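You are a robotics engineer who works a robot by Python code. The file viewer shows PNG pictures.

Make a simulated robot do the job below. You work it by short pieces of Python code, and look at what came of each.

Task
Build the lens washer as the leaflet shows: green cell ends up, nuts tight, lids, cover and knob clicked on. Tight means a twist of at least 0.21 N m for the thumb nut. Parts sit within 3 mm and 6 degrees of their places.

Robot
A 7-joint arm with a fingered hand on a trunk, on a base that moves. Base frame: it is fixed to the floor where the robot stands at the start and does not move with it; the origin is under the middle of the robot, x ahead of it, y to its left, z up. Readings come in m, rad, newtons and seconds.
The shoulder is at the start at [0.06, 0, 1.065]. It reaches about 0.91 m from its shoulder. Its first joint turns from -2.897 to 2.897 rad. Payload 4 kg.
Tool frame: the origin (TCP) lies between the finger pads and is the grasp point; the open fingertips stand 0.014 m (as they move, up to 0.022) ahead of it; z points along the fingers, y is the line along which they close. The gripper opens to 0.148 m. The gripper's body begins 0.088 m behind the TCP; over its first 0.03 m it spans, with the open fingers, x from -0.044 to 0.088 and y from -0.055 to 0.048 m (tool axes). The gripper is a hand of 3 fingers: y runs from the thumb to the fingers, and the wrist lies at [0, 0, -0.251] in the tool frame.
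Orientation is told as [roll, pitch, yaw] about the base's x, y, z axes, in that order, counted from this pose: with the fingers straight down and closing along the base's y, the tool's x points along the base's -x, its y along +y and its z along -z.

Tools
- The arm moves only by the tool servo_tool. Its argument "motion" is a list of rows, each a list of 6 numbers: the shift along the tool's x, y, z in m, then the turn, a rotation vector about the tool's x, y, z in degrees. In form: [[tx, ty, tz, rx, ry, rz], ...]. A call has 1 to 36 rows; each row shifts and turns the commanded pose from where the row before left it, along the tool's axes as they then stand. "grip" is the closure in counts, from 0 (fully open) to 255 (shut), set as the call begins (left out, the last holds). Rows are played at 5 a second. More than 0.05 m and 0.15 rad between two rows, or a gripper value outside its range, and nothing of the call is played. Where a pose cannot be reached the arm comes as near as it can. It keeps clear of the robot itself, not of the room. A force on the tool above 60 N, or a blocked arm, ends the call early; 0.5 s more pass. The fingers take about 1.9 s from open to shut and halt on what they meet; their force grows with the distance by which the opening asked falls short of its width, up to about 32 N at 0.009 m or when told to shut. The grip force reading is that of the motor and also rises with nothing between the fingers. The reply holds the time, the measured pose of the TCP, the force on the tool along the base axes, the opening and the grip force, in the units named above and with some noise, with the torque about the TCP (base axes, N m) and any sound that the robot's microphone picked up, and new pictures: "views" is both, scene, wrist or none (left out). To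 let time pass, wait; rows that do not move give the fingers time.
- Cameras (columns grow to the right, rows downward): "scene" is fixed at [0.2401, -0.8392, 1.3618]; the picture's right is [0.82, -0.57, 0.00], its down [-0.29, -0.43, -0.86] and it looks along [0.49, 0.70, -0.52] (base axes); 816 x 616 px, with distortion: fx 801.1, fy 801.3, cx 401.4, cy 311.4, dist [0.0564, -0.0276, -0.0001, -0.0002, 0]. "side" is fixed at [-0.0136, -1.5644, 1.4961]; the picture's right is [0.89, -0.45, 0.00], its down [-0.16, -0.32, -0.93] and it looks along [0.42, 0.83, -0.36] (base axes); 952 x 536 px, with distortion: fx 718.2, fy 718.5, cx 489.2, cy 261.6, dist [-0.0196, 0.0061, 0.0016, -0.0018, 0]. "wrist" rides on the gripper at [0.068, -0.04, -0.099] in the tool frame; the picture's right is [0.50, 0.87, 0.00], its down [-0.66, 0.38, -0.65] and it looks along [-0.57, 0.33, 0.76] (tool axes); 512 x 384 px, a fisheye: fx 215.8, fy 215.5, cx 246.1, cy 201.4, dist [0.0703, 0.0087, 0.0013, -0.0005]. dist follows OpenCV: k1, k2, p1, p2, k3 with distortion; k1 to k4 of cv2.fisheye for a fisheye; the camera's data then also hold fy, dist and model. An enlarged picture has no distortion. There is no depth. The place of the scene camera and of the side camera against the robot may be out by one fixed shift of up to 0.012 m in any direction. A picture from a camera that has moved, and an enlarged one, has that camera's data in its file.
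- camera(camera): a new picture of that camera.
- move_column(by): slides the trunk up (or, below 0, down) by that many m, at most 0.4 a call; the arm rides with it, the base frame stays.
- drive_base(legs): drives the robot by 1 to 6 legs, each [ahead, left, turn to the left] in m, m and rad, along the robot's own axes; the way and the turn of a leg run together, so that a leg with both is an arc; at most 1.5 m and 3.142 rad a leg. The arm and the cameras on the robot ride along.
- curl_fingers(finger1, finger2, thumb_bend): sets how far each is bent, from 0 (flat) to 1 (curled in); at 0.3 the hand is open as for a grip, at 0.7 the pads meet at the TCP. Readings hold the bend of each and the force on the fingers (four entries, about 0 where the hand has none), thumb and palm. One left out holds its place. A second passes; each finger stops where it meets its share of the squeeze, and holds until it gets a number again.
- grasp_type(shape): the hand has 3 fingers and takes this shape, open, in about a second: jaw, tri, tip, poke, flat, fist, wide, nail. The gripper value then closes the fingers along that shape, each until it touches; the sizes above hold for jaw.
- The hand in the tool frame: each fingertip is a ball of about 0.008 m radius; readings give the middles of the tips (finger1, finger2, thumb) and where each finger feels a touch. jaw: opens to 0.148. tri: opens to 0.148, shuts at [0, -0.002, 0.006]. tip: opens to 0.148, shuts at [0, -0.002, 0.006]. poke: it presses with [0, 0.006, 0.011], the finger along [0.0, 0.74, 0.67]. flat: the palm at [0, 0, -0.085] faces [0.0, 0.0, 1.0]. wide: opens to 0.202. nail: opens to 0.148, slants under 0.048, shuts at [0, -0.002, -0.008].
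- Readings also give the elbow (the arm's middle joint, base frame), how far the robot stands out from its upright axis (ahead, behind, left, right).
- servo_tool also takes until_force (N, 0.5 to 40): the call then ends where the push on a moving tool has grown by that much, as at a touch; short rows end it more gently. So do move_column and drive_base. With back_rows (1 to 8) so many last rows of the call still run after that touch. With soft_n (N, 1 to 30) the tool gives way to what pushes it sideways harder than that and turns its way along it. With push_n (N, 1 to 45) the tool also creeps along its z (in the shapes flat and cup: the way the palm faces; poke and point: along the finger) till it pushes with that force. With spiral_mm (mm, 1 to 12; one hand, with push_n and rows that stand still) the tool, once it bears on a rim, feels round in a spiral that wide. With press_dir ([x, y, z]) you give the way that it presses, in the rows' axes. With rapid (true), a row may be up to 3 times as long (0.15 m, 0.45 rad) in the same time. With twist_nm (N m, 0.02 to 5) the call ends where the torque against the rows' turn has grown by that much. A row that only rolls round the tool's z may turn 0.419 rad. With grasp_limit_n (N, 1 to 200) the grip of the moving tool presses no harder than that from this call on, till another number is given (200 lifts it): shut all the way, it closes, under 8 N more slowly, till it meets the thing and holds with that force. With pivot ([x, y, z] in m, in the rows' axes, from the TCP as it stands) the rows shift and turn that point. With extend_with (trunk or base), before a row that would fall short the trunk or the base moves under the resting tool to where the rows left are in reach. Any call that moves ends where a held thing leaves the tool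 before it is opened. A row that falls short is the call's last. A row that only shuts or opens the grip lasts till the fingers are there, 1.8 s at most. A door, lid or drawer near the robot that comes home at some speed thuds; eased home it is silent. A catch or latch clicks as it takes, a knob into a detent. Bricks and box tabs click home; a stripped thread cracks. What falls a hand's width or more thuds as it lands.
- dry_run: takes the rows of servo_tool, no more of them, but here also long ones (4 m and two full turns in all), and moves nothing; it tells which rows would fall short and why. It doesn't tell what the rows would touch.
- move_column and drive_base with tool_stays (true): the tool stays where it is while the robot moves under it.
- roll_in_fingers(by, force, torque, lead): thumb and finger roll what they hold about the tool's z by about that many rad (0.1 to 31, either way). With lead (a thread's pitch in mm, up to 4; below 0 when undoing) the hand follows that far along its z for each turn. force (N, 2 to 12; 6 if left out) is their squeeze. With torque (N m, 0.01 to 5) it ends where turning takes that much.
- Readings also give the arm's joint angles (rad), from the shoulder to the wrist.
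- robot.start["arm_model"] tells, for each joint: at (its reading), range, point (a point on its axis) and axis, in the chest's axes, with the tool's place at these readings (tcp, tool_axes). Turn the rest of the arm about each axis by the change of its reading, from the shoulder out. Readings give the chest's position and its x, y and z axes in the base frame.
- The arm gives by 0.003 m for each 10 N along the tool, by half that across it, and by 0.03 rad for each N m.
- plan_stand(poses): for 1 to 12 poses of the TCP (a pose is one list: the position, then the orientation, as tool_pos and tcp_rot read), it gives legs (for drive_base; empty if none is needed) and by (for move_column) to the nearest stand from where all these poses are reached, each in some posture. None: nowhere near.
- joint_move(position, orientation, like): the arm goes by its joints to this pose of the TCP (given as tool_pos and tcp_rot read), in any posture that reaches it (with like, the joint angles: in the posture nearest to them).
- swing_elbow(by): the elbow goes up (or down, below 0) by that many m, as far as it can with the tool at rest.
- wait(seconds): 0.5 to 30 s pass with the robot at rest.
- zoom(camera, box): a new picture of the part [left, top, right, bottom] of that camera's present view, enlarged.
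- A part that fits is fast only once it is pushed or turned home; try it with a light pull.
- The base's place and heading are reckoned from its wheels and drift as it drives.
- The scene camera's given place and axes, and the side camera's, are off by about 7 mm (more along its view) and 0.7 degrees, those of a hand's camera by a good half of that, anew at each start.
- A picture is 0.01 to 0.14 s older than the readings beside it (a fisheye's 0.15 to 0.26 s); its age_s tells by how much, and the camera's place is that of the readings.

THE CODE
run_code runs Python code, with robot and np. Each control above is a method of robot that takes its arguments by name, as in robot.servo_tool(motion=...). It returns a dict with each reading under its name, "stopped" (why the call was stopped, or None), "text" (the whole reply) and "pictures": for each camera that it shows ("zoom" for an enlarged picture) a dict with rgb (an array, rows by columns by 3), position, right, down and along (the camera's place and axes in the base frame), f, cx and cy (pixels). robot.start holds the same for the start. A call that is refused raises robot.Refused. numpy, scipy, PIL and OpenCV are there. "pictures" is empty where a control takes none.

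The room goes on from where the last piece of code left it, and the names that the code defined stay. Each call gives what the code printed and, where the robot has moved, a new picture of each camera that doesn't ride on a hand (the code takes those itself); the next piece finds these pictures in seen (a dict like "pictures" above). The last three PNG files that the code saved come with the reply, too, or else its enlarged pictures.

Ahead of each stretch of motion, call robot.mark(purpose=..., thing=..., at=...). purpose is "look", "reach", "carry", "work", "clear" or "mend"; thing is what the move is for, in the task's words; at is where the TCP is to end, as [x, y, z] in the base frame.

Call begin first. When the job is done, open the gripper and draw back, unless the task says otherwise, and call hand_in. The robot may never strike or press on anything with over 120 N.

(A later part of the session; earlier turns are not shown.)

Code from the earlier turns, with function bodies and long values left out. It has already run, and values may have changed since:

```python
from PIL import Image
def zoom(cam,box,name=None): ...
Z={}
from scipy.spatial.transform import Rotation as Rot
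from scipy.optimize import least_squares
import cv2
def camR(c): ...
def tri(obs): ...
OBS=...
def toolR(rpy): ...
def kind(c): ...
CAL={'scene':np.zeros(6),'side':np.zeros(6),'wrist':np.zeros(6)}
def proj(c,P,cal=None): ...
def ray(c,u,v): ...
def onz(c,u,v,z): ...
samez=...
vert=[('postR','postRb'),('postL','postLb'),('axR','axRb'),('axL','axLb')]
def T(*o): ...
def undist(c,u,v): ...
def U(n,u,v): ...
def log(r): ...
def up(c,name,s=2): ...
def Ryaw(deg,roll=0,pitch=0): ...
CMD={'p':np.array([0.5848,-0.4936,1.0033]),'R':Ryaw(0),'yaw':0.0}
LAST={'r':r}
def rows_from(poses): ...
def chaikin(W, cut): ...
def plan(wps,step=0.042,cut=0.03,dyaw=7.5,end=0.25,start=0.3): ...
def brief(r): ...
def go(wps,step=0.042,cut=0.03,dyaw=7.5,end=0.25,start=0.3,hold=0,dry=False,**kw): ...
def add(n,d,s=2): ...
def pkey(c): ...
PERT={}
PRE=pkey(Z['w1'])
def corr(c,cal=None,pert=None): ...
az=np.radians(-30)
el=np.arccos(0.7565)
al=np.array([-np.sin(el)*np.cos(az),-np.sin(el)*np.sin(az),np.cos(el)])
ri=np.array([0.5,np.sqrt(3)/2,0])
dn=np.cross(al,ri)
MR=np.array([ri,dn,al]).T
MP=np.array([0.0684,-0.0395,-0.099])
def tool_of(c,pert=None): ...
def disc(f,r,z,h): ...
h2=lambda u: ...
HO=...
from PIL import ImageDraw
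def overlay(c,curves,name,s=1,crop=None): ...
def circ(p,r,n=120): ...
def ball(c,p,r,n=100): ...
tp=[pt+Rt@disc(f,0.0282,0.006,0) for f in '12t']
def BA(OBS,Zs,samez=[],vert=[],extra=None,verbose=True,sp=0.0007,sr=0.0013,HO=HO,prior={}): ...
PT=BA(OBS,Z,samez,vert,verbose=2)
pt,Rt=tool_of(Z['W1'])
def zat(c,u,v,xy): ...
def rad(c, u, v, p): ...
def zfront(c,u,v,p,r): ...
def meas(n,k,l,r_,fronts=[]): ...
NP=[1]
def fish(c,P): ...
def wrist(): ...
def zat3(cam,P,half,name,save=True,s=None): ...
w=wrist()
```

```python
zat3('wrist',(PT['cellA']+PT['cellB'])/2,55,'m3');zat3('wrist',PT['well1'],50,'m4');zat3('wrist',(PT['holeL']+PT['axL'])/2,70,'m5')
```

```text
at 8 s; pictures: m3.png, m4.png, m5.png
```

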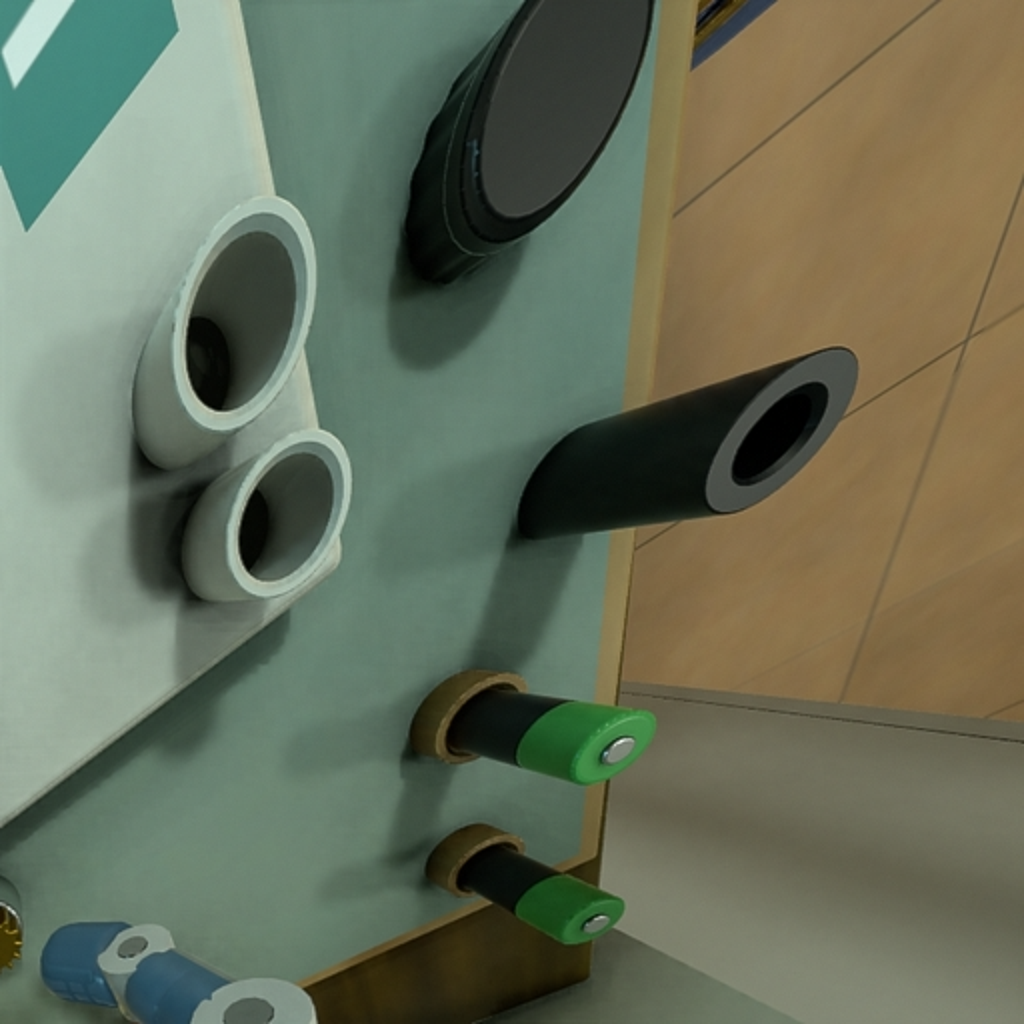

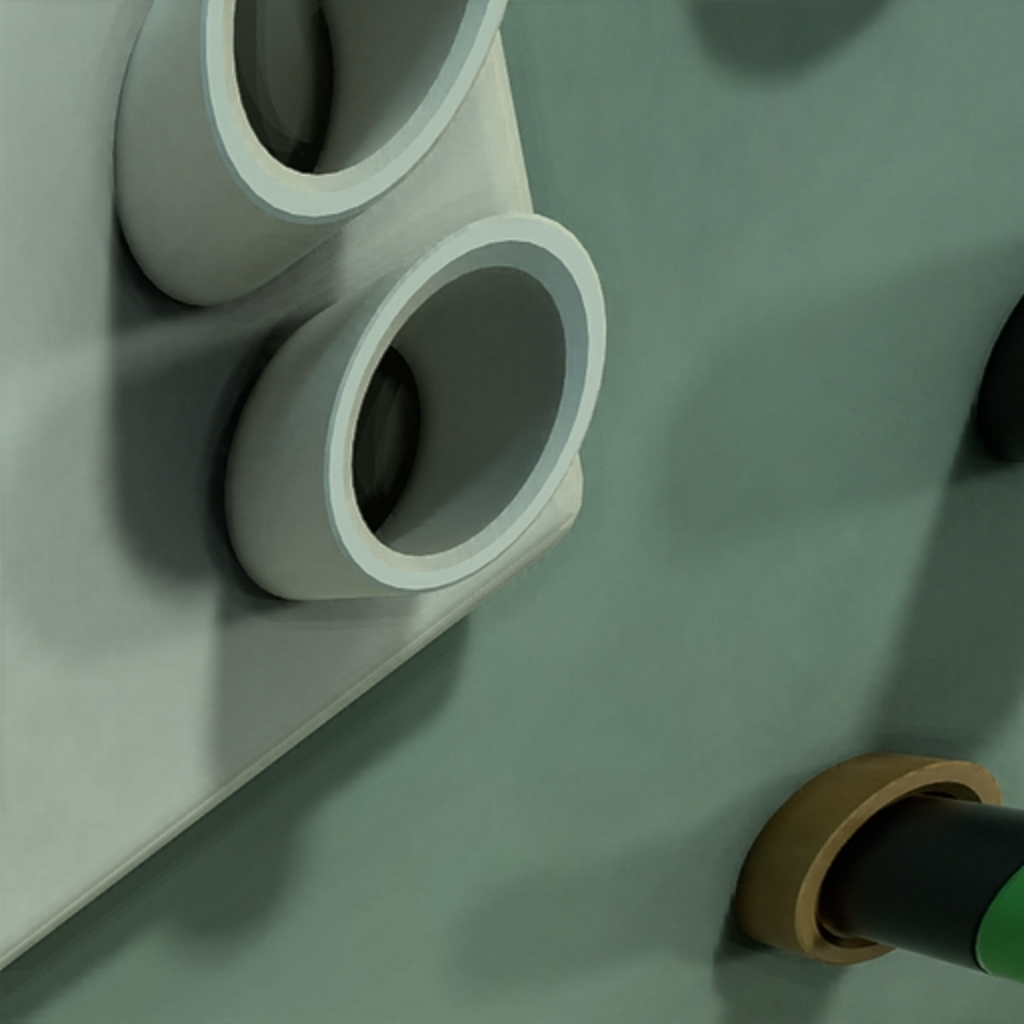

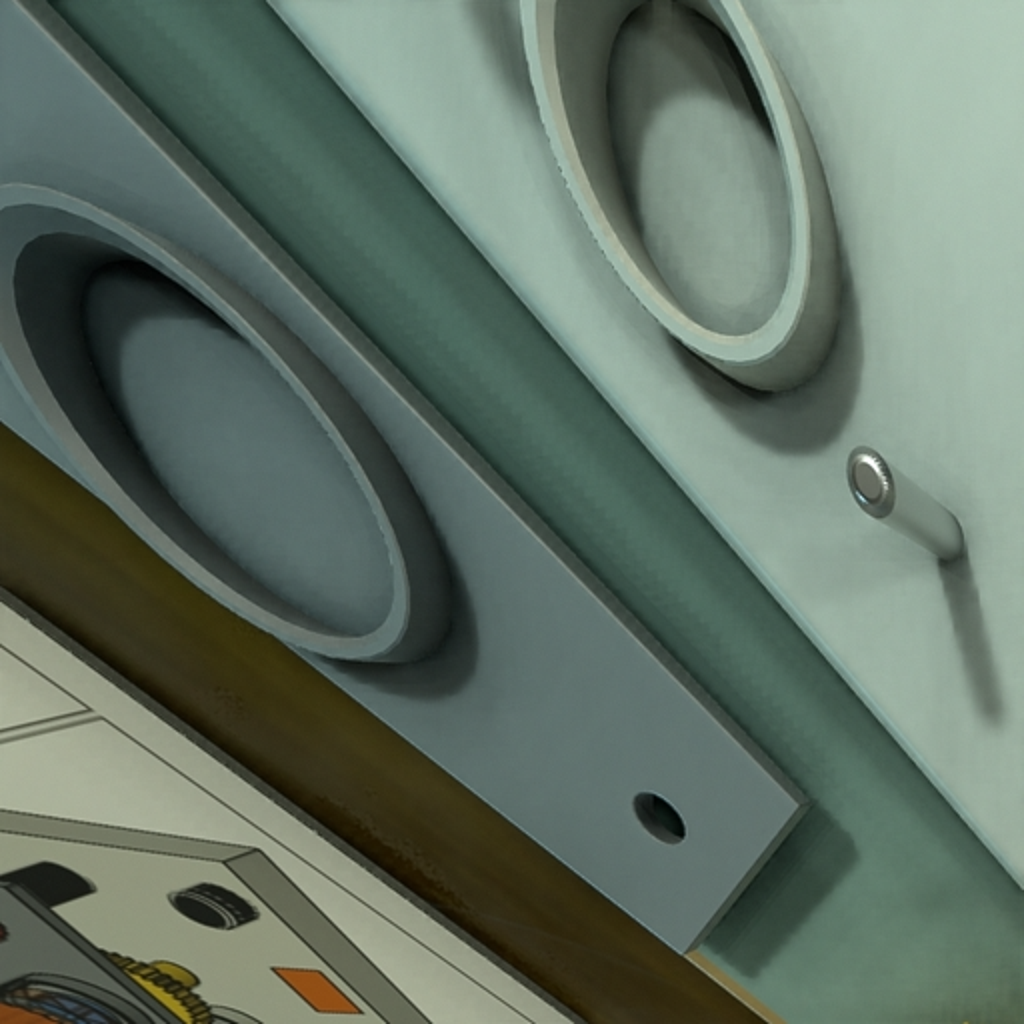

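```python
from scipy.ndimage import map_coordinates, gaussian_filter
def samp(c,P,sig=0.7):
    if c.get('_sig')!=sig: c['_g']=gaussian_filter(np.sqrt(c['rgb'].astype(float)),(sig,sig,0));c['_sig']=sig
    uv=proj(c,P.reshape(-1,3))
    return np.stack([map_coordinates(c['_g'][...,k],[uv[:,1],uv[:,0]],order=1,mode='constant',cval=np.nan) for k in range(3)],-1).reshape(P.shape[:-1]+(3,))
def fitc(c,p,r,search=0.003,rtol=0.0006,arc=None,n=180,ret=False):
    """best horizontal circle near centre p (z fixed), radius near r; arc=(az0,az1) in base degrees"""
    p=np.array(p,float);a=np.radians(np.linspace(*(arc or (0,358)),n));dirs=np.c_[np.cos(a),np.sin(a),0*a]
    dr=0.00005;m=search*1.5+rtol+0.0005;rs=np.arange(max(r-m,0.0002),r+m,dr)
    def grad(p):
        I=samp(c,p+rs[None,:,None]*dirs[:,None,:]);G=np.nan_to_num(np.linalg.norm(np.gradient(I,axis=1),axis=2))
        return np.sqrt(G)
    G=grad(p);g=np.arange(-search,search+1e-9,0.00015);DX,DY,DR=np.meshgrid(g,g,np.arange(-rtol,rtol+1e-9,0.00015) if rtol>0 else [0.],indexing='ij')
    cand=np.c_[DX.ravel(),DY.ravel(),DR.ravel()];sc=np.zeros(len(cand))
    for i in range(0,n,2):
        b=cand[:,:2]@dirs[i,:2];rr=b+np.sqrt(np.maximum((r+cand[:,2])**2-(cand[:,:2]**2).sum(1)+b*b,0));sc+=np.interp(rr,rs,G[i],0,0)
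    bst=cand[sc.argmax()];p=p+np.r_[bst[:2],0];R=r+bst[2]
    G=grad(p);ok=np.abs(rs-R)<0.00035;k=(G*ok).argmax(1);w_=G[np.arange(n),k]**2;e=rs[k]-R
    A=np.c_[dirs[:,:2],np.ones(n)*(rtol>0)];ww=np.minimum(w_/np.median(w_+1e-9),1.5);x=np.zeros(3)
    for it in range(8):
        wt=ww/(1+((e-A@x)/0.00012)**2);x=np.linalg.lstsq(A*wt[:,None]**.5,e*wt**.5,rcond=None)[0]
    inl=np.mean(np.abs(e-A@x)<0.00015)
    return p+np.r_[x[:2],0],R+x[2],inl
def addc(n,k,r,dz=0,**kw):
    p,R,q=fitc(Z[n],PT[k]+[0,0,dz],r,**kw);u,v=proj(Z[n],p);print(n,k,'shift',np.round((p-PT[k])[:2]*1000,2),'r %.2f inl %.2f'%(R*1000,q))
    OBS[k]=[o for o in OBS[k] if o[0]!=n]+[(n,u,v)];return circ(p,R,300)
add('m1',{'motor':(522,517),'postL':(388,70)})
add('m3',{'cellB':(621,750),'cellA':(596,923),'Lbl':(26,232),'Lfl':(179,29)})
add('m5',{'axL':(867,482),'holeL':(659,817)})
add('m2',{'gear2':(661,330),'postL':(440,278),'axL':(610,501)},1)
PT=BA(OBS,Z,samez,vert,verbose=0)
c1=addc('m3','well1',0.0099);c2=addc('m3','well2',0.0099);c3=addc('m3','sp1',0.009);c4=addc('m4','well1',0.0099)
overlay(Z['m3'],[(c,(255,0,0)) for c in(c1,c2,c3)],'o1.png',2)
for n in ['p3','s1']: addc(n,'well1',0.0099);addc(n,'well2',0.0099);addc(n,'sp1',0.009)
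for n in ['p4','s1','y1','y2','x3','m5']: addc(n,'ring',0.0153)
PT=BA(OBS,Z,samez,vert,verbose=1)
pt,Rt=tool_of(Z['W2']);print(pt,Rot.from_matrix(Rt@np.diag([-1.,1,-1])).as_euler('xyz',degrees=True))
```

```text
res Lbl s1 [ 3.1498 -0.1176]
  res Rfl w2 [2.0696 0.3123]
{'scene': array([-1.9, -0.9, -0.1,  2.6, -5.4, -5.9]), 'side': array([-2.8, -2.2, -1.8,  2. ,  5.5, -2. ]), 'wrist': array([ 0.7, -3.2, -2.1, -4.5,  0.2, -0.1])} sd [1.6 2.8 2.2 1.2 1.6 1.3 3.2 3.5 3.3 1.4 1.8 1.3 0.3 2.  2.3 1.3 1.5 1.6] hand [ 0.0427 -0.0067  0.0084  0.0544 -0.0379  0.0087  0.0378 -0.0112  0.0572 -0.0395  0.0095]
 pose [ 0.2523 -0.3187  1.1026] [-3.9  1.7  0.5  0.4 -0.9 -2.6]
 pose [ 0.5158 -0.5333  1.1032] [ 0.3  0.2 -0.4  0.  -1.2  1.2]
 pose [ 0.6478 -0.2094  1.0201] [-1.  -0.6 -0.6 -1.5  4.7 -2.6]
 pose [ 0.7097 -0.0399  0.9333] [ 0.6  0.3  0.4  0.4 -0.6  1. ]
m3 well1 shift [-0.08 -0.5 ] r 9.69 inl 0.78
m3 well2 shift [0.25 0.33] r 9.65 inl 0.87
m3 sp1 shift [0.91 0.37] r 8.71 inl 0.73
m4 well1 shift [-0.12 -0.41] r 9.68 inl 0.83
p3 well1 shift [-0.42 -0.57] r 9.92 inl 0.79
p3 well2 shift [-0.04  0.09] r 9.91 inl 0.73
p3 sp1 shift [-0.5  -0.25] r 9.03 inl 0.72
s1 well1 shift [0.06 0.72] r 9.25 inl 0.49
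s1 well2 shift [0.58 1.25] r 9.25 inl 0.42
s1 sp1 shift [ 3.08 -0.22] r 8.73 inl 0.41
p4 ring shift [0.38 0.36] r 15.11 inl 0.63
s1 ring shift [2.95 0.71] r 15.43 inl 0.37
y1 ring shift [0.58 0.45] r 15.09 inl 0.67
y2 ring shift [0.61 0.56] r 15.12 inl 0.83
x3 ring shift [1.84 0.06] r 14.59 inl 0.49
m5 ring shift [0.39 0.61] r 15.06 inl 0.54
  res sp1 s1 [-6.7759  1.2684]
  res ring s1 [-4.566   1.1444]
  res Lbl s1 [ 3.3035 -0.2374]
  res Rfl w2 [2.0991 0.3148]
  res ring x3 [ 1.9399 -0.7253]
{'scene': array([-2. , -0.5,  0. ,  3. , -5.3, -5.2]), 'side': array([-3.3, -1.9, -2. ,  2.2,  5.7, -1.6]), 'wrist': array([ 0.6, -3.1, -2.1, -4.1,  0.9,  0.2])} sd [1.6 2.8 2.2 1.2 1.6 1.3 3.2 3.5 3.3 1.4 1.9 1.3 0.3 2.  2.3 1.3 1.5 1.6] hand [ 0.0426 -0.0068  0.0084  0.0543 -0.038   0.0087  0.0378 -0.0113  0.0572 -0.0395  0.0095]
 pose [ 0.2523 -0.3187  1.1026] [-3.9  1.7  0.5  0.6 -1.1 -3.1]
 pose [ 0.5158 -0.5333  1.1032] [ 0.4  0.2 -0.4 -0.2 -1.1  1.1]
 pose [ 0.6478 -0.2094  1.0201] [-1.1 -0.7 -0.7 -1.1  4.2 -3.4]
 pose [ 0.7097 -0.0399  0.9333] [ 0.6  0.4  0.6  0.2 -0.4  1.5]
cellA [0.5977 0.0933 0.8162] [0.8 0.9 3.1]
cellB [0.6025 0.0432 0.8163] [0.7 0.8 3.1]
sp1 [0.582  0.0039 0.8064] [0.7 0.8 3.1]
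baskO [0.7055 0.1048 0.7956] [1.  1.4 3.2]
gear1 [0.7989 0.0925 0.7978] [1.  1.3 3.2]
gear2 [0.8069 0.0076 0.7978] [1.  1.3 3.2]
postL [ 0.7262 -0.0232  0.8501] [0.7 0.8 3.1]
postR [ 0.7488 -0.2142  0.8501] [0.7 0.7 3.1]
axL [ 0.7332 -0.082   0.8191] [0.7 0.7 3.1]
axR [ 0.7416 -0.1558  0.819 ] [0.7 0.7 3.1]
pin [ 0.6808 -0.2183  0.7981] [0.6 0.7 3.1]
ring [ 0.7374 -0.119   0.7973] [0.7 0.7 3.1]
well1 [ 0.658  -0.0277  0.8144] [0.7 0.7 3.1]
well2 [ 0.6608 -0.0515  0.8144] [0.6 0.7 3.1]
knob [ 0.6012 -0.0514  0.7823] [0.7 0.8 3.1]
holeL [ 0.8208 -0.0854  0.7845] [0.8 0.8 3.1]
holeR [ 0.8391 -0.2768  0.7845] [0.8 0.8 3.1]
sp2 [ 0.7916 -0.2858  0.8065] [0.8 0.7 3.1]
nut1 [ 0.6967 -0.3733  0.7811] [0.8 0.7 3.1]
nut2 [ 0.8549 -0.3465  0.7811] [0.9 0.8 3.1]
imp1 [ 0.6465 -0.355   0.7768] [0.7 0.7 3.1]
imp2 [ 0.8572 -0.4077  0.7768] [1.  0.8 3.1]
motor [0.748  0.0275 0.7982] [0.7 0.9 3.2]
postRb [ 0.7488 -0.2143  0.7885] [0.7 0.7 3.1]
postLb [ 0.7261 -0.0232  0.7886] [0.7 0.8 3.1]
axRb [ 0.7415 -0.1558  0.7885] [0.7 0.7 3.1]
axLb [ 0.7331 -0.082   0.7886] [0.7 0.7 3.1]
[0.7498 0.029  0.835 ] [ 0.0208 -0.0763 30.0829]
at 8 s; pictures: o1.png
```

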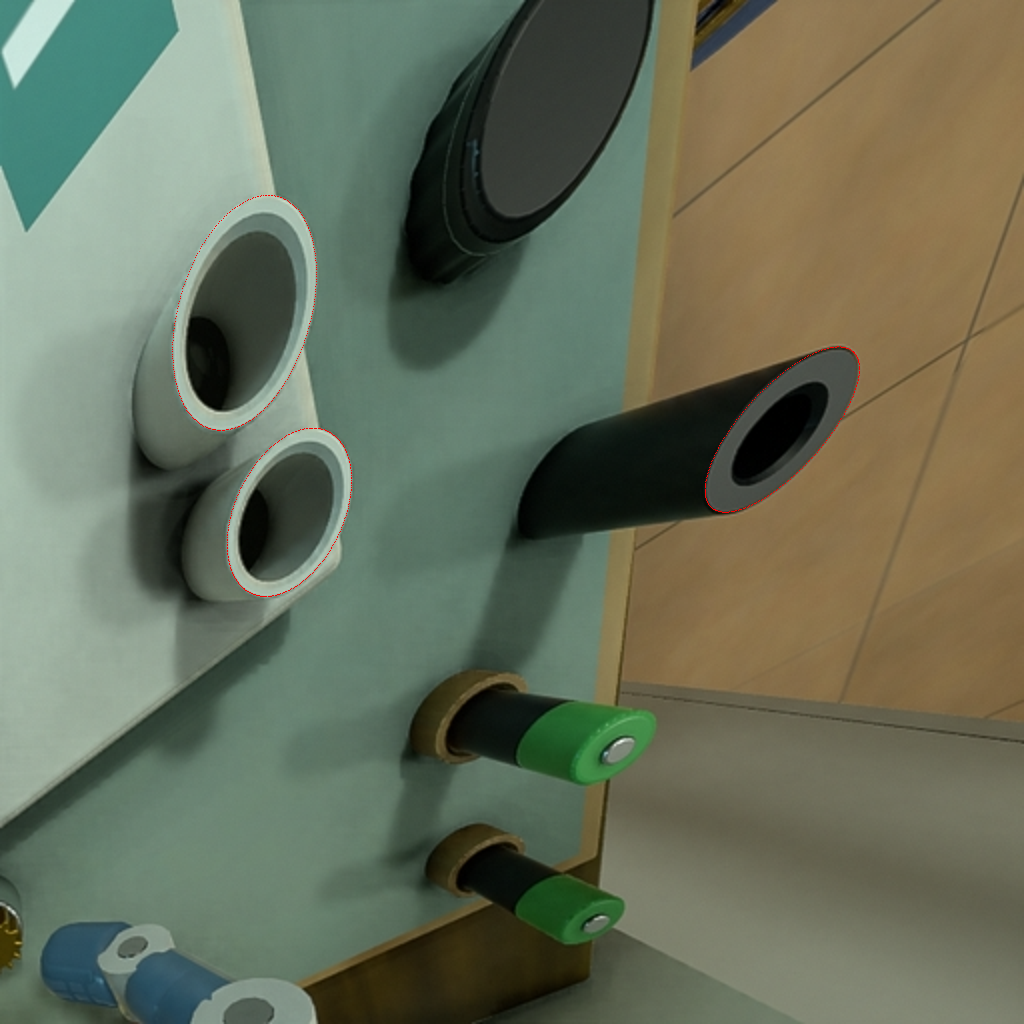

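```python
for k,n in [('sp1','s1'),('ring','s1'),('ring','x3'),('well1','s1'),('well2','s1'),('Lbl','s1')]: OBS[k]=[o for o in OBS[k] if o[0]!=n]
CMD['p']=CMD['p']+np.array([0.0006,0.0004,-0.0003])
def grip(g,hold=1,**kw):
    r=robot.servo_tool(motion=[[0.]*6]*hold,grip=int(g),**kw);r['cmd']=CMD['p'].copy();log(r);LAST['r']=r;brief(r)
    t=np.array(r['fingertips']);A=np.c_[2*t[:,:2],np.ones(3)];s=np.linalg.solve(A,(t[:,:2]**2).sum(1))
    print('   tips r',np.round(np.hypot(t[:,0],t[:,1])*1000,1),'z',np.round(t[:,2]*1000,1),'centre',np.round(s[:2]*1000,2),'dia %.1f'%(2000*(np.sqrt(s[2]+s[:2]@s[:2])-0.008)));r['cen']=s[:2]
    return r
m=PT['motor']
r=go([[m[0],m[1],0.820,30],[m[0],m[1],0.7995,30]],step=0.015,cut=0.01)
zat3('scene',PT['motor']+[0,0,0.005],68,'m6');wrist();zat3('wrist',PT['motor'],45,'m7')
r=grip(255,grasp_limit_n=12)
print(r['text'])
wrist();zat3('wrist',PT['motor'],45,'m8')
```

```text
t 9.0 pos [0.7501, 0.027, 0.801] err [ 2.1 -0.5  1.5] rot [ 0.11  0.   29.97] F [0.6, -0.2, 0.9] T [0.0, -0.04, -0.04] w 0.0352 ff 0.0 [0.0, 0.0, 0.0, 0.0, 1.0, 0.0] stop None
    ['touch: [-, -, [0.0058, -0.0238, 0.0091]]', "joints allow a turn about the tool's z of: [5.411, -2.269]"]
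W3 cam-tool minus cmd [-0.   0.6  2.4] [ 1.9  0.8 -0. ]
t 10.7 pos [0.75, 0.0265, 0.8012] err [ 2.  -1.   1.7] rot [ 0.    0.   29.97] F [-1.2, -0.4, 0.5] T [-0.01, -0.02, 0.0] w 0.0152 ff 8.6 [4.7, 5.5, 0.1, 0.0, 5.9, 0.0] stop None
    ['mean force: [0.34, -0.01, 0.95]', 'touch: [[0.0081, 0.0049, 0.0074], [-0.0099, 0.0063, 0.0078], [-0.0009, -0.009, 0.0073]]', "joints allow a turn about the tool's z of: [5.411, -2.269]"]
   tips r [16.  16.4 13.5] z [5.3 6.8 5.4] centre [-0.15  1.81] dia 14.6
clock: 10.7
tool_pos: [0.75, 0.0265, 0.8012]
tcp_rot: [0.0, 0.0, 0.523]
force: [-1.2, -0.4, 0.5]
mean force: [0.34, -0.01, 0.95]
torque: [-0.01, -0.02, 0.0]
gripper_width: 0.0152
finger_force: 8.6
shape: jaw
bend: [0.66, 0.65, 0.66]
finger forces: [4.7, 5.5, 0.1, 0.0, 5.9, 0.0]
fingertips: [[0.0139, 0.0079, 0.0053], [-0.0135, 0.0093, 0.0068], [0.0003, -0.0135, 0.0054]]
touch: [[0.0081, 0.0049, 0.0074], [-0.0099, 0.0063, 0.0078], [-0.0009, -0.009, 0.0073]]
joint angles: [-0.093, 0.859, 0.586, 1.707, -0.641, 0.777, -1.103]
elbow: [0.5943, -0.1667, 1.2623]
joints allow a turn about the tool's z of: [5.411, -2.269]
trunk travel left (down, up): [-0.5, 0.09]
robot x, y, heading: [0.2636, -0.2139, 0.003]
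stands out: [0.54, 0.323, 0.31, 0.303]
chest position: [0.2638, -0.2131, 1.0649]
chest axes: [[1.0, -0.0004, -0.0001], [0.0004, 1.0, -0.0001], [0.0001, 0.0001, 1.0]]
W4 cam-tool minus cmd [-0.2  0.2  2.6] [ 1.6  0.4 -0.2]
at 11 s; pictures: scene, side, m6.png, m7.png, m8.png
```

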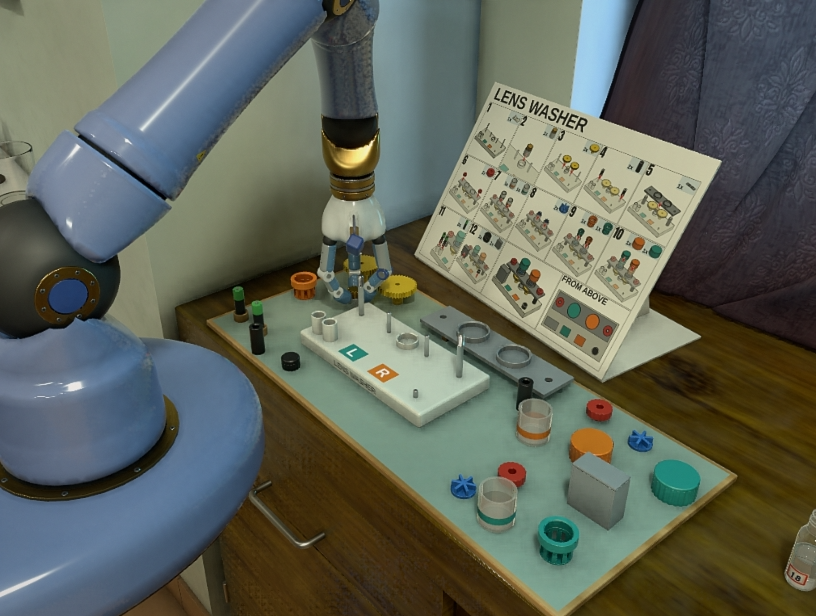

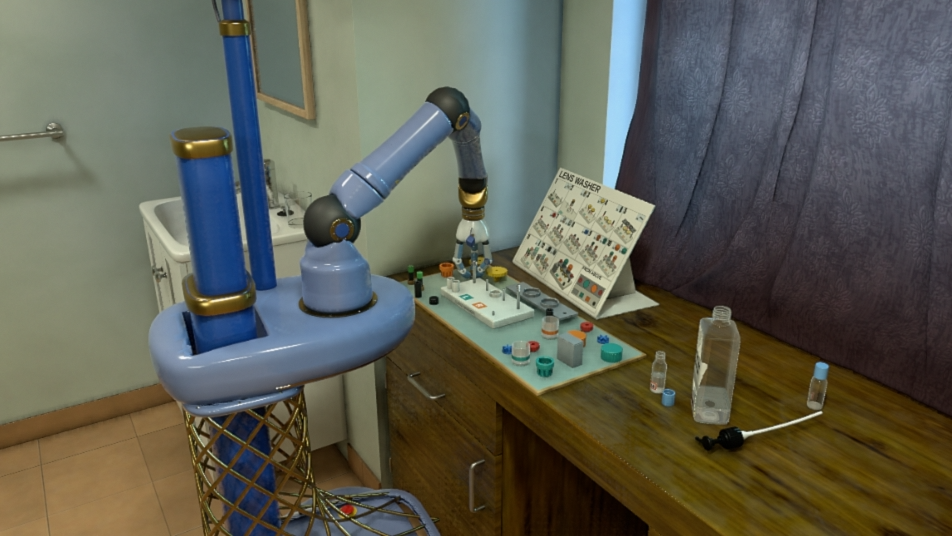

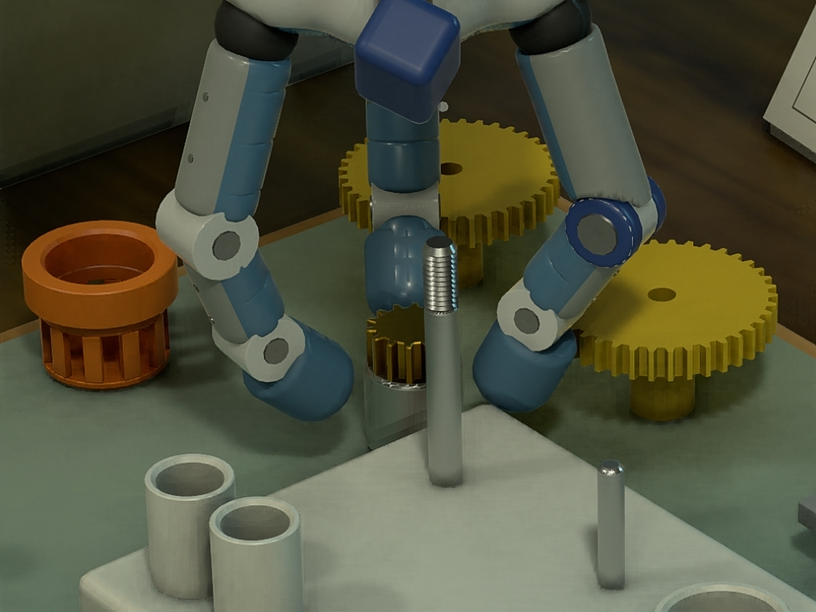

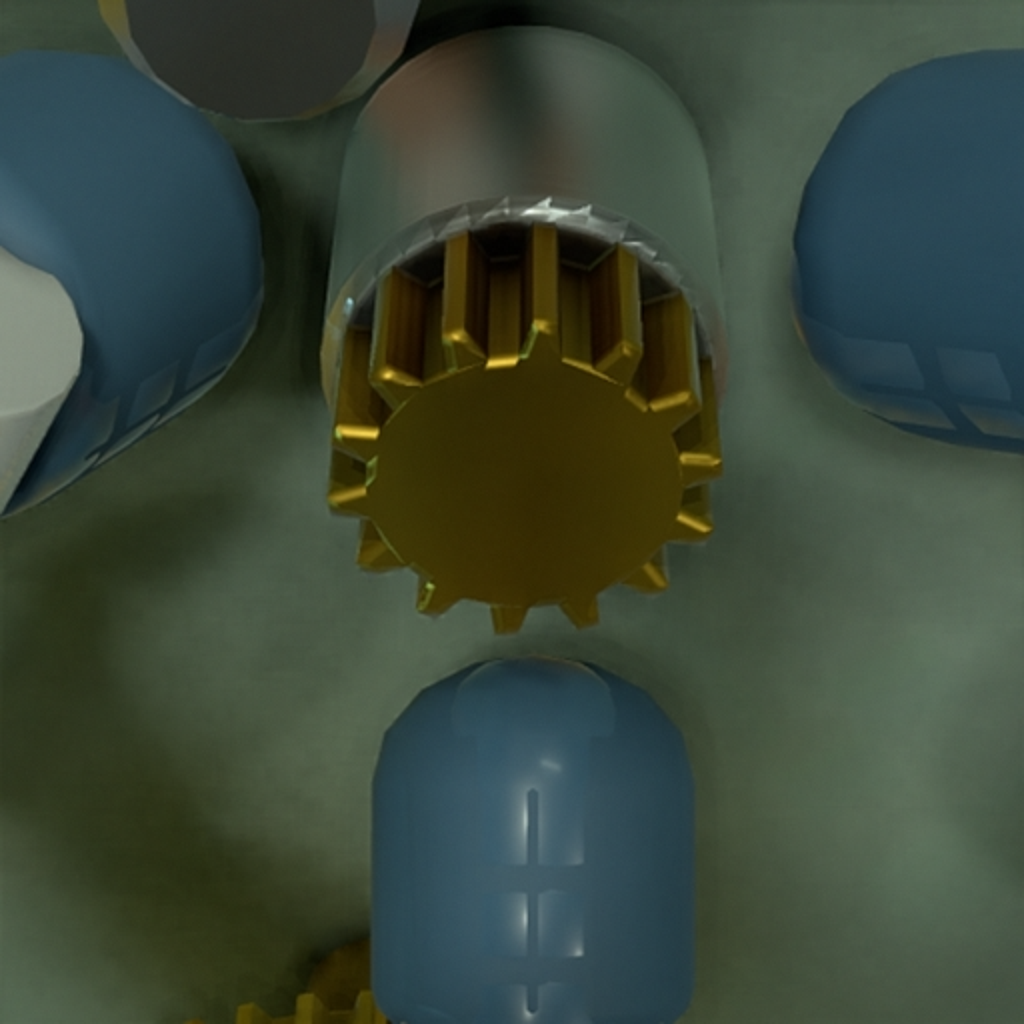

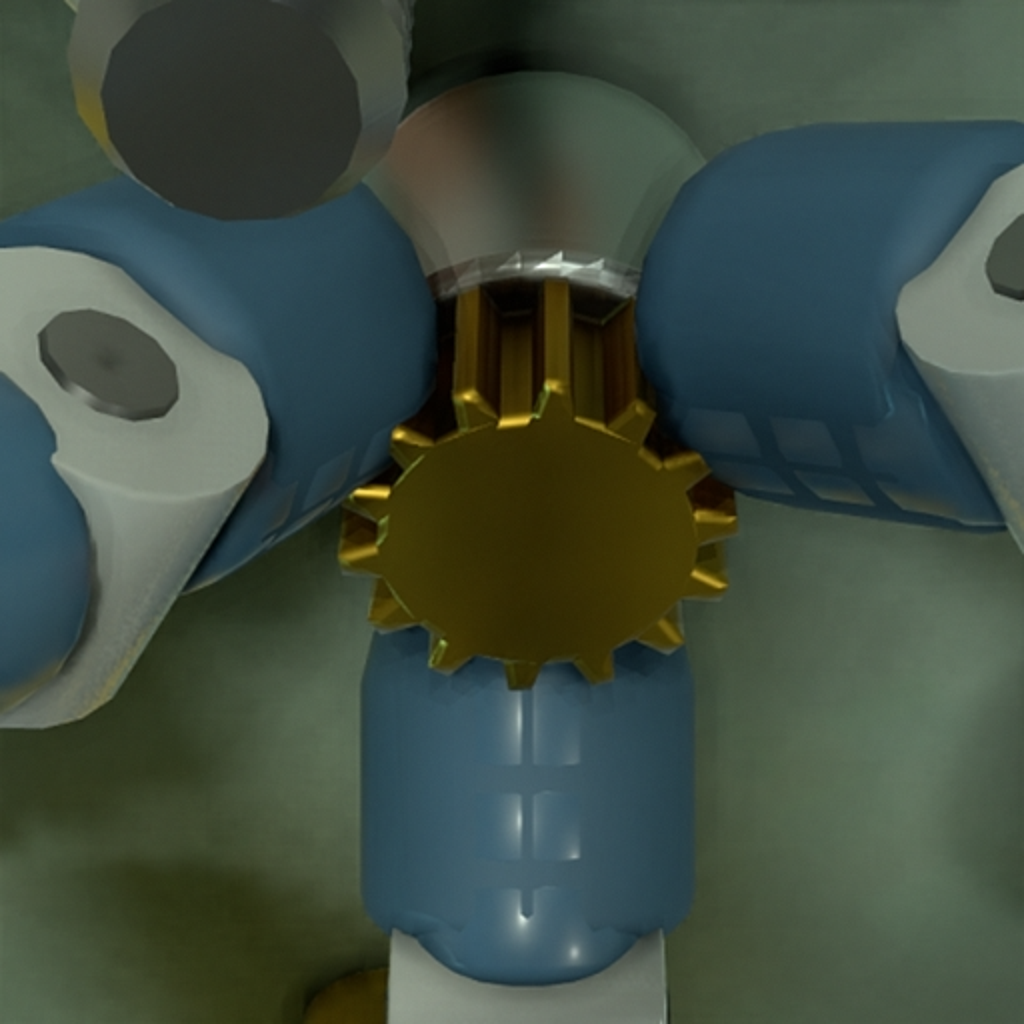

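```python
def e_circ(p,r,n=None):
    n=n or int(np.clip(r*5000,16,70));a=np.linspace(0,2*np.pi,n,endpoint=False);return np.array(p)+r*np.c_[np.cos(a),np.sin(a),0*a],np.c_[-np.sin(a),np.cos(a),0*a]
def e_line(a,b,n=14):
    a,b=np.array(a),np.array(b);t=np.linspace(0.08,0.92,n)[:,None];return a+t*(b-a),np.tile((b-a)/np.linalg.norm(b-a),(n,1))
def e_poly(ks,n=14):
    L=[e_line(ks[i],ks[(i+1)%len(ks)],n) for i in range(len(ks))];return np.vstack([l[0] for l in L]),np.vstack([l[1] for l in L])
MODEL={}
def base_model():
    MODEL['R']=e_poly([PT[k] for k in['Rfr','Rfl','Rbl','Rbr']]);MODEL['L']=e_poly([PT[k] for k in['Lfr','Lfl','Lbl','Lbr']])
    MODEL['ring']=e_circ(PT['ring'],0.0151);MODEL['well1']=e_circ(PT['well1'],0.0097);MODEL['well2']=e_circ(PT['well2'],0.0097)
    MODEL['postL']=e_circ(PT['postL'],0.0027);MODEL['postR']=e_circ(PT['postR'],0.0027)
    MODEL['sp1']=e_circ(PT['sp1'],0.0087);MODEL['sp2']=e_circ(PT['sp2'],0.0087)
    MODEL['holeL']=e_circ(PT['holeL'],0.0045);MODEL['holeR']=e_circ(PT['holeR'],0.0045)
    MODEL['gear1']=e_circ(PT['gear1'],0.0034);MODEL['gear2']=e_circ(PT['gear2'],0.0034)
def segdist(o,P,a,b):
    d=P-o;L=np.linalg.norm(d,axis=1);d=d/L[:,None];best=np.full(len(P),9.)
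    for t in np.linspace(0,1,8):
        q=a+t*(b-a)-o;s=np.clip(d@q,0,L);best=np.minimum(best,np.linalg.norm(q-d*s[:,None],axis=1))
    return best
def hand_caps(tips):
    caps=[]
    for t in np.array(tips):
        rr=np.hypot(t[0],t[1]);e=np.r_[t[:2]/rr,0];zz=np.array([0,0,1.])
        d=e*(rr+0.015-0.12*max(rr-0.028,0)*2)-0.008*zz;p=e*(0.055+0.3*(rr-0.028))-0.039*zz;m=e*0.038-0.088*zz
        caps+=[(t,d,0.0115),(d,p,0.011),(p,m,0.012)]
    return caps
HELD={'cap':None}
def visible(w,P):
    pt,Rt=tool_of(w);o,R=corr(w);ok=np.ones(len(P),bool)
    for a,b_,rr in hand_caps(LAST['r']['fingertips'])+([HELD['cap']] if HELD['cap'] else []):
        ok&=segdist(o,P,pt+Rt@a,pt+Rt@b_)>rr+0.001
    q=(P-o)@R;ok&=q[:,2]>0.42*np.linalg.norm(q,axis=1)
    uv=fish(w,P);ok&=(uv[:,1]<325)&(uv[:,1]>2)&(uv[:,0]>2)&(uv[:,0]<510)
    return ok
def profiles(c,P,Tn,m=30):
    uv=proj(c,P);t=proj(c,P+Tn*1e-4)-uv;t/=np.linalg.norm(t,axis=1)[:,None];nrm=np.c_[-t[:,1],t[:,0]]
    s=np.arange(-m,m+.01,0.25);X=uv[:,None,:]+s[None,:,None]*nrm[:,None,:]
    if c.get('_sig')!=0.7: c['_g']=gaussian_filter(np.sqrt(c['rgb'].astype(float)),(0.7,0.7,0));c['_sig']=0.7
    I=np.stack([map_coordinates(c['_g'][...,k],[X[...,1],X[...,0]],order=1,mode='constant',cval=np.nan) for k in range(3)],-1)
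    G=np.nan_to_num(np.linalg.norm(np.gradient(I,axis=1),axis=2));G=gaussian_filter(G,(0,1.5))
    return uv,nrm,s,G
def track(w,keys=None,show=None,maxd=0.26,rng=0.0036):
    keys=[k for k in (keys or MODEL)];corr(w);key=w['_k']
    pc,Rc=w['cmd'];pt,Rt=tool_of(w,{})
    e0=np.r_[0,0,0,0.5*Rot.from_matrix(Rc@Rt.T).as_rotvec()];PERT[key]=e0.copy()
    o,_=corr(w);items=[];zs=[]
    for k in keys:
        P,Tn=MODEL[k];ok=visible(w,P)&(np.linalg.norm(P-o,axis=1)<maxd)
        if ok.sum()<6: continue
        P,Tn=P[ok],Tn[ok];uv=fish(w,P);lo,hi=uv.min(0),uv.max(0);cen=(lo+hi)/2;half=max(40,(hi-lo).max()/2+12)
        u=np.clip(cen[0],half,512-half);v=np.clip(cen[1],half,384-half)
        z=zoom('wrist',np.round([u-half,v-half,u+half,v+half]));items.append((k,z,P,Tn))
    def lin(m):
        out=[]
        for k,z,P,Tn in items:
            uv,nrm,s,G=profiles(z,P,Tn,m);J=[];e=PERT[key].copy()
            for j in range(6):
                PERT[key]=e+np.eye(6)[j]*1e-4;J.append(((proj(z,P)-uv)*nrm).sum(1)/1e-4)
            PERT[key]=e;out.append((np.array(J).T,s,G,np.full(len(P),z['f'])))
        return np.vstack([a[0] for a in out]),out[0][1],np.vstack([a[2] for a in out]),np.concatenate([a[3] for a in out])
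    J,s,G,F=lin(45);g=np.arange(-rng,rng+1e-9,0.0002);C=np.stack(np.meshgrid(g,g,g,indexing='ij'),-1).reshape(-1,3);sc=np.zeros(len(C))
    Gs=np.sqrt(gaussian_filter(G,(0,4)))
    for i in range(len(J)): sc+=np.interp(C@J[i,:3],s,Gs[i],0,0)
    sc-=2e4*(C**2).sum(1)*np.median(Gs.max(1))*len(J)/100
    PERT[key]=PERT[key]+np.r_[C[sc.argmax()],0,0,0]
    for m in (4,3,2):
        J,s,G,F=lin(m);e=s[G.argmax(1)];ww=np.minimum(G.max(1)/np.median(G.max(1)),1.2)*(np.abs(e)<m-0.3);x=np.zeros(6)
        Pm=np.diag(1/np.array([.001,.001,.001,.0012,.0012,.0012])**2);sig=np.maximum(F/1000*0.6,0.5)*4
        for it in range(8):
            wt=ww/(1+((e-J@x)/0.8)**2)/sig**2;H=J.T@(J*wt[:,None])+Pm;x=np.linalg.solve(H,J.T@(wt*e)-Pm@(PERT[key]-e0))
        PERT[key]=PERT[key]+x
    res=e-J@x;i=0;rep=[]
    for k,z,P,Tn in items: rep.append('%s %d/%d'%(k,(np.abs(res[i:i+len(P)])<1.0).sum(),len(P)));i+=len(P)
    pt,Rt=tool_of(w);w['tool']=(pt,Rt)
    print('track',rep,'\n   tool',pt,'minus cmd',np.round((pt-pc)*1000,2),'rot',np.round(Rot.from_matrix(Rt@Rc.T).as_rotvec()*1000,1),'pert',np.round(PERT[key]*1000,1))
    if show:
        ims=[]
        for k,z,P,Tn in items[:6]:
            im=Image.fromarray(z['rgb']).copy();d=ImageDraw.Draw(im)
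            for u,v in proj(z,P): d.ellipse([u-1,v-1,u+1,v+1],fill=(255,0,0))
            ims.append(im.resize((340,340)))
        sh=Image.new('RGB',(1020,340*((len(ims)+2)//3)))
        for i,im in enumerate(ims): sh.paste(im,(340*(i%3),340*(i//3)))
        sh.save(show)
    return pt,Rt
PT=BA(OBS,Z,samez,vert,verbose=0);base_model()
w=Z['Wn'];pt,Rt=track(w,show='tr.png')
for n,uv in [('m8',(537,540))]:
    p=onz(Z[n],h2(uv[0]),h2(uv[1]),PT['motor'][2]);print('motor top',p,'moved',(p-PT['motor'])*1000,'in tool',Rt.T@(p-pt)*1000)
for k,rr in [('gear1',.0034),('gear2',.0034),('holeL',.0045),('holeR',.0045)]:
    for n in ['p2','p5']:
        u,v=proj(Z[n],PT[k])
        if 20<u<800 and 20<v<600: p,R_,q=fitc(Z[n],PT[k],rr,search=0.001);print(k,R_,q)
```

```text
res Rfl w2 [2.0498 0.3507]
{'scene': array([-1.9, -0.5, -0.2,  3.1, -5.5, -5.2]), 'side': array([-2.7, -1.7, -2.1,  2.3,  5.4, -1.1]), 'wrist': array([ 0.6, -3.1, -2.2, -4.3,  0.9,  0.4])} sd [1.6 2.8 2.2 1.2 1.6 1.3 3.2 3.5 3.3 1.4 1.9 1.3 0.3 2.  2.3 1.3 1.5 1.6] hand [ 0.0426 -0.0068  0.0084  0.0543 -0.038   0.0087  0.0378 -0.0113  0.0572 -0.0395  0.0095]
 pose [ 0.2523 -0.3187  1.1026] [-4.   1.6  0.5  0.5 -1.1 -2.8]
 pose [ 0.5158 -0.5333  1.1032] [ 0.4  0.2 -0.5 -0.2 -1.1  1. ]
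 pose [ 0.6478 -0.2094  1.0201] [-1.  -0.7 -0.6 -1.2  4.3 -3. ]
 pose [ 0.7097 -0.0399  0.9333] [ 0.6  0.4  0.6  0.4 -0.3  1.5]
track ['well1 39/48', 'postL 6/16', 'holeL 17/22', 'gear1 1/8'] 
   tool [0.7484 0.0276 0.801 ] minus cmd [0.36 0.05 1.48] rot [ 0.9  0.2 -0.2] pert [ 0.5 -0.1 -1.1 -0.8 -0.2 -0.1]
motor top [0.748  0.0284 0.7983] moved [0.0169 0.9043 0.    ] in tool [-0.0626  0.9218  2.7274]
gear1 0.003419945707401018 0.8611111111111112
gear2 0.003429397835905918 0.9277777777777778
holeL 0.004789831247330968 0.6555555555555556
holeR 0.004796778172194134 0.8
at 11 s; pictures: tr.png
```

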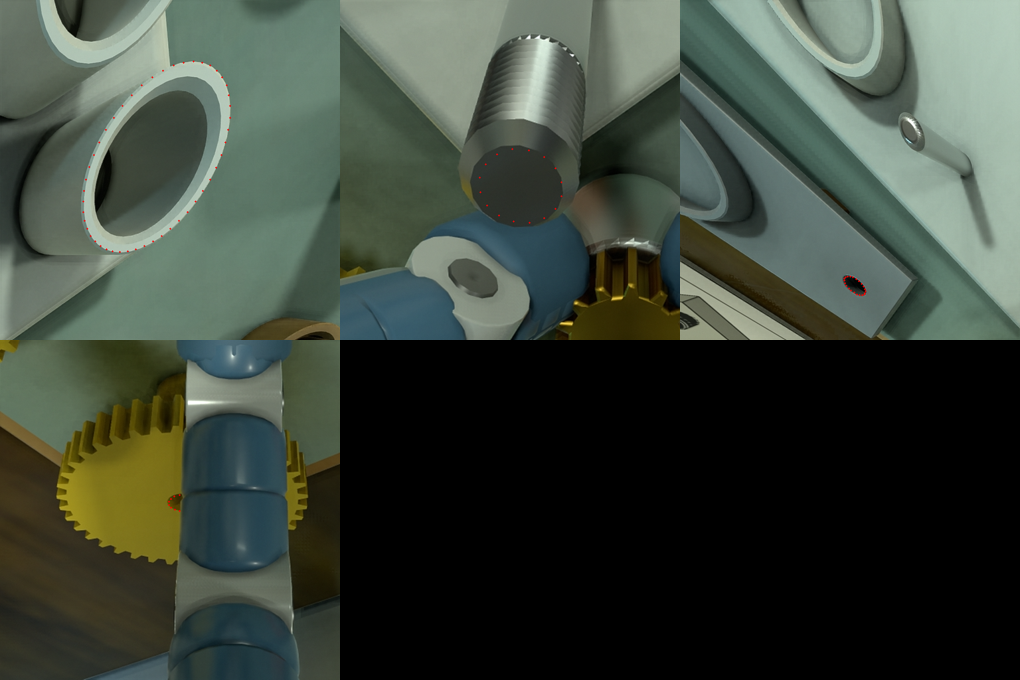

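```python
MODEL['holeL']=e_circ(PT['holeL'],0.0048);MODEL['holeR']=e_circ(PT['holeR'],0.0048)
MODEL['postL']=e_circ(PT['postL'],0.00285);MODEL['postR']=e_circ(PT['postR'],0.00285)
off=np.array([-0.0001,0.0009,0]);tgt=PT['ring']-Ryaw(30)@off
robot.mark(purpose='carry',thing='motor',at=[float(tgt[0]),float(tgt[1]),0.823])
p=CMD['p']
r=go([[p[0],p[1],0.90,30],[tgt[0],tgt[1],0.90,30],[tgt[0],tgt[1],0.8365,30]],step=0.035,cut=0.025)
HELD['cap']=(np.array([0,0,0.003]),np.array([0,0,0.03]),0.013)
w=wrist();pt,Rt=track(w)
zat3('wrist',CMD['p']-[0,0,0.02],45,'a1');zat3('scene',PT['ring']+[0,0,0.015],68,'a2');zat3('side',PT['ring']+[0,0,0.015],80,'a3')
```

```text
t 13.4 pos [0.7377, -0.1216, 0.834] err [ 0.1 -1.9 -2.5] rot [ 0.11  0.11 29.97] F [0.3, 0.0, -0.7] T [-0.01, -0.04, 0.02] w 0.015 ff 11.7 [9.0, 10.4, 0.0, 0.1, 11.0, 0.1] stop None
    ['touch: [[0.009, 0.0058, 0.0064], [-0.0102, 0.0041, 0.0066], [-0.0013, -0.0084, 0.0061]]', "joints allow a turn about the tool's z of: [5.76, -2.094]"]
W5 cam-tool minus cmd [-0.6 -1.2 -2.8] [ 0.6  1.6 -0. ]
track ['R 44/56', 'L 53/56', 'ring 26/27', 'postL 14/16', 'postR 5/16', 'sp1 8/23', 'sp2 7/13', 'holeL 23/23', 'holeR 21/23'] 
   tool [ 0.7379 -0.1207  0.8349] minus cmd [ 0.31 -0.97 -1.61] rot [ 0.1 -0.  -0.6] pert [ 0.7  0.3  1.2 -0.4 -1.6 -0.6]
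at 13 s; pictures: scene, side, a1.png, a2.png, a3.png
```

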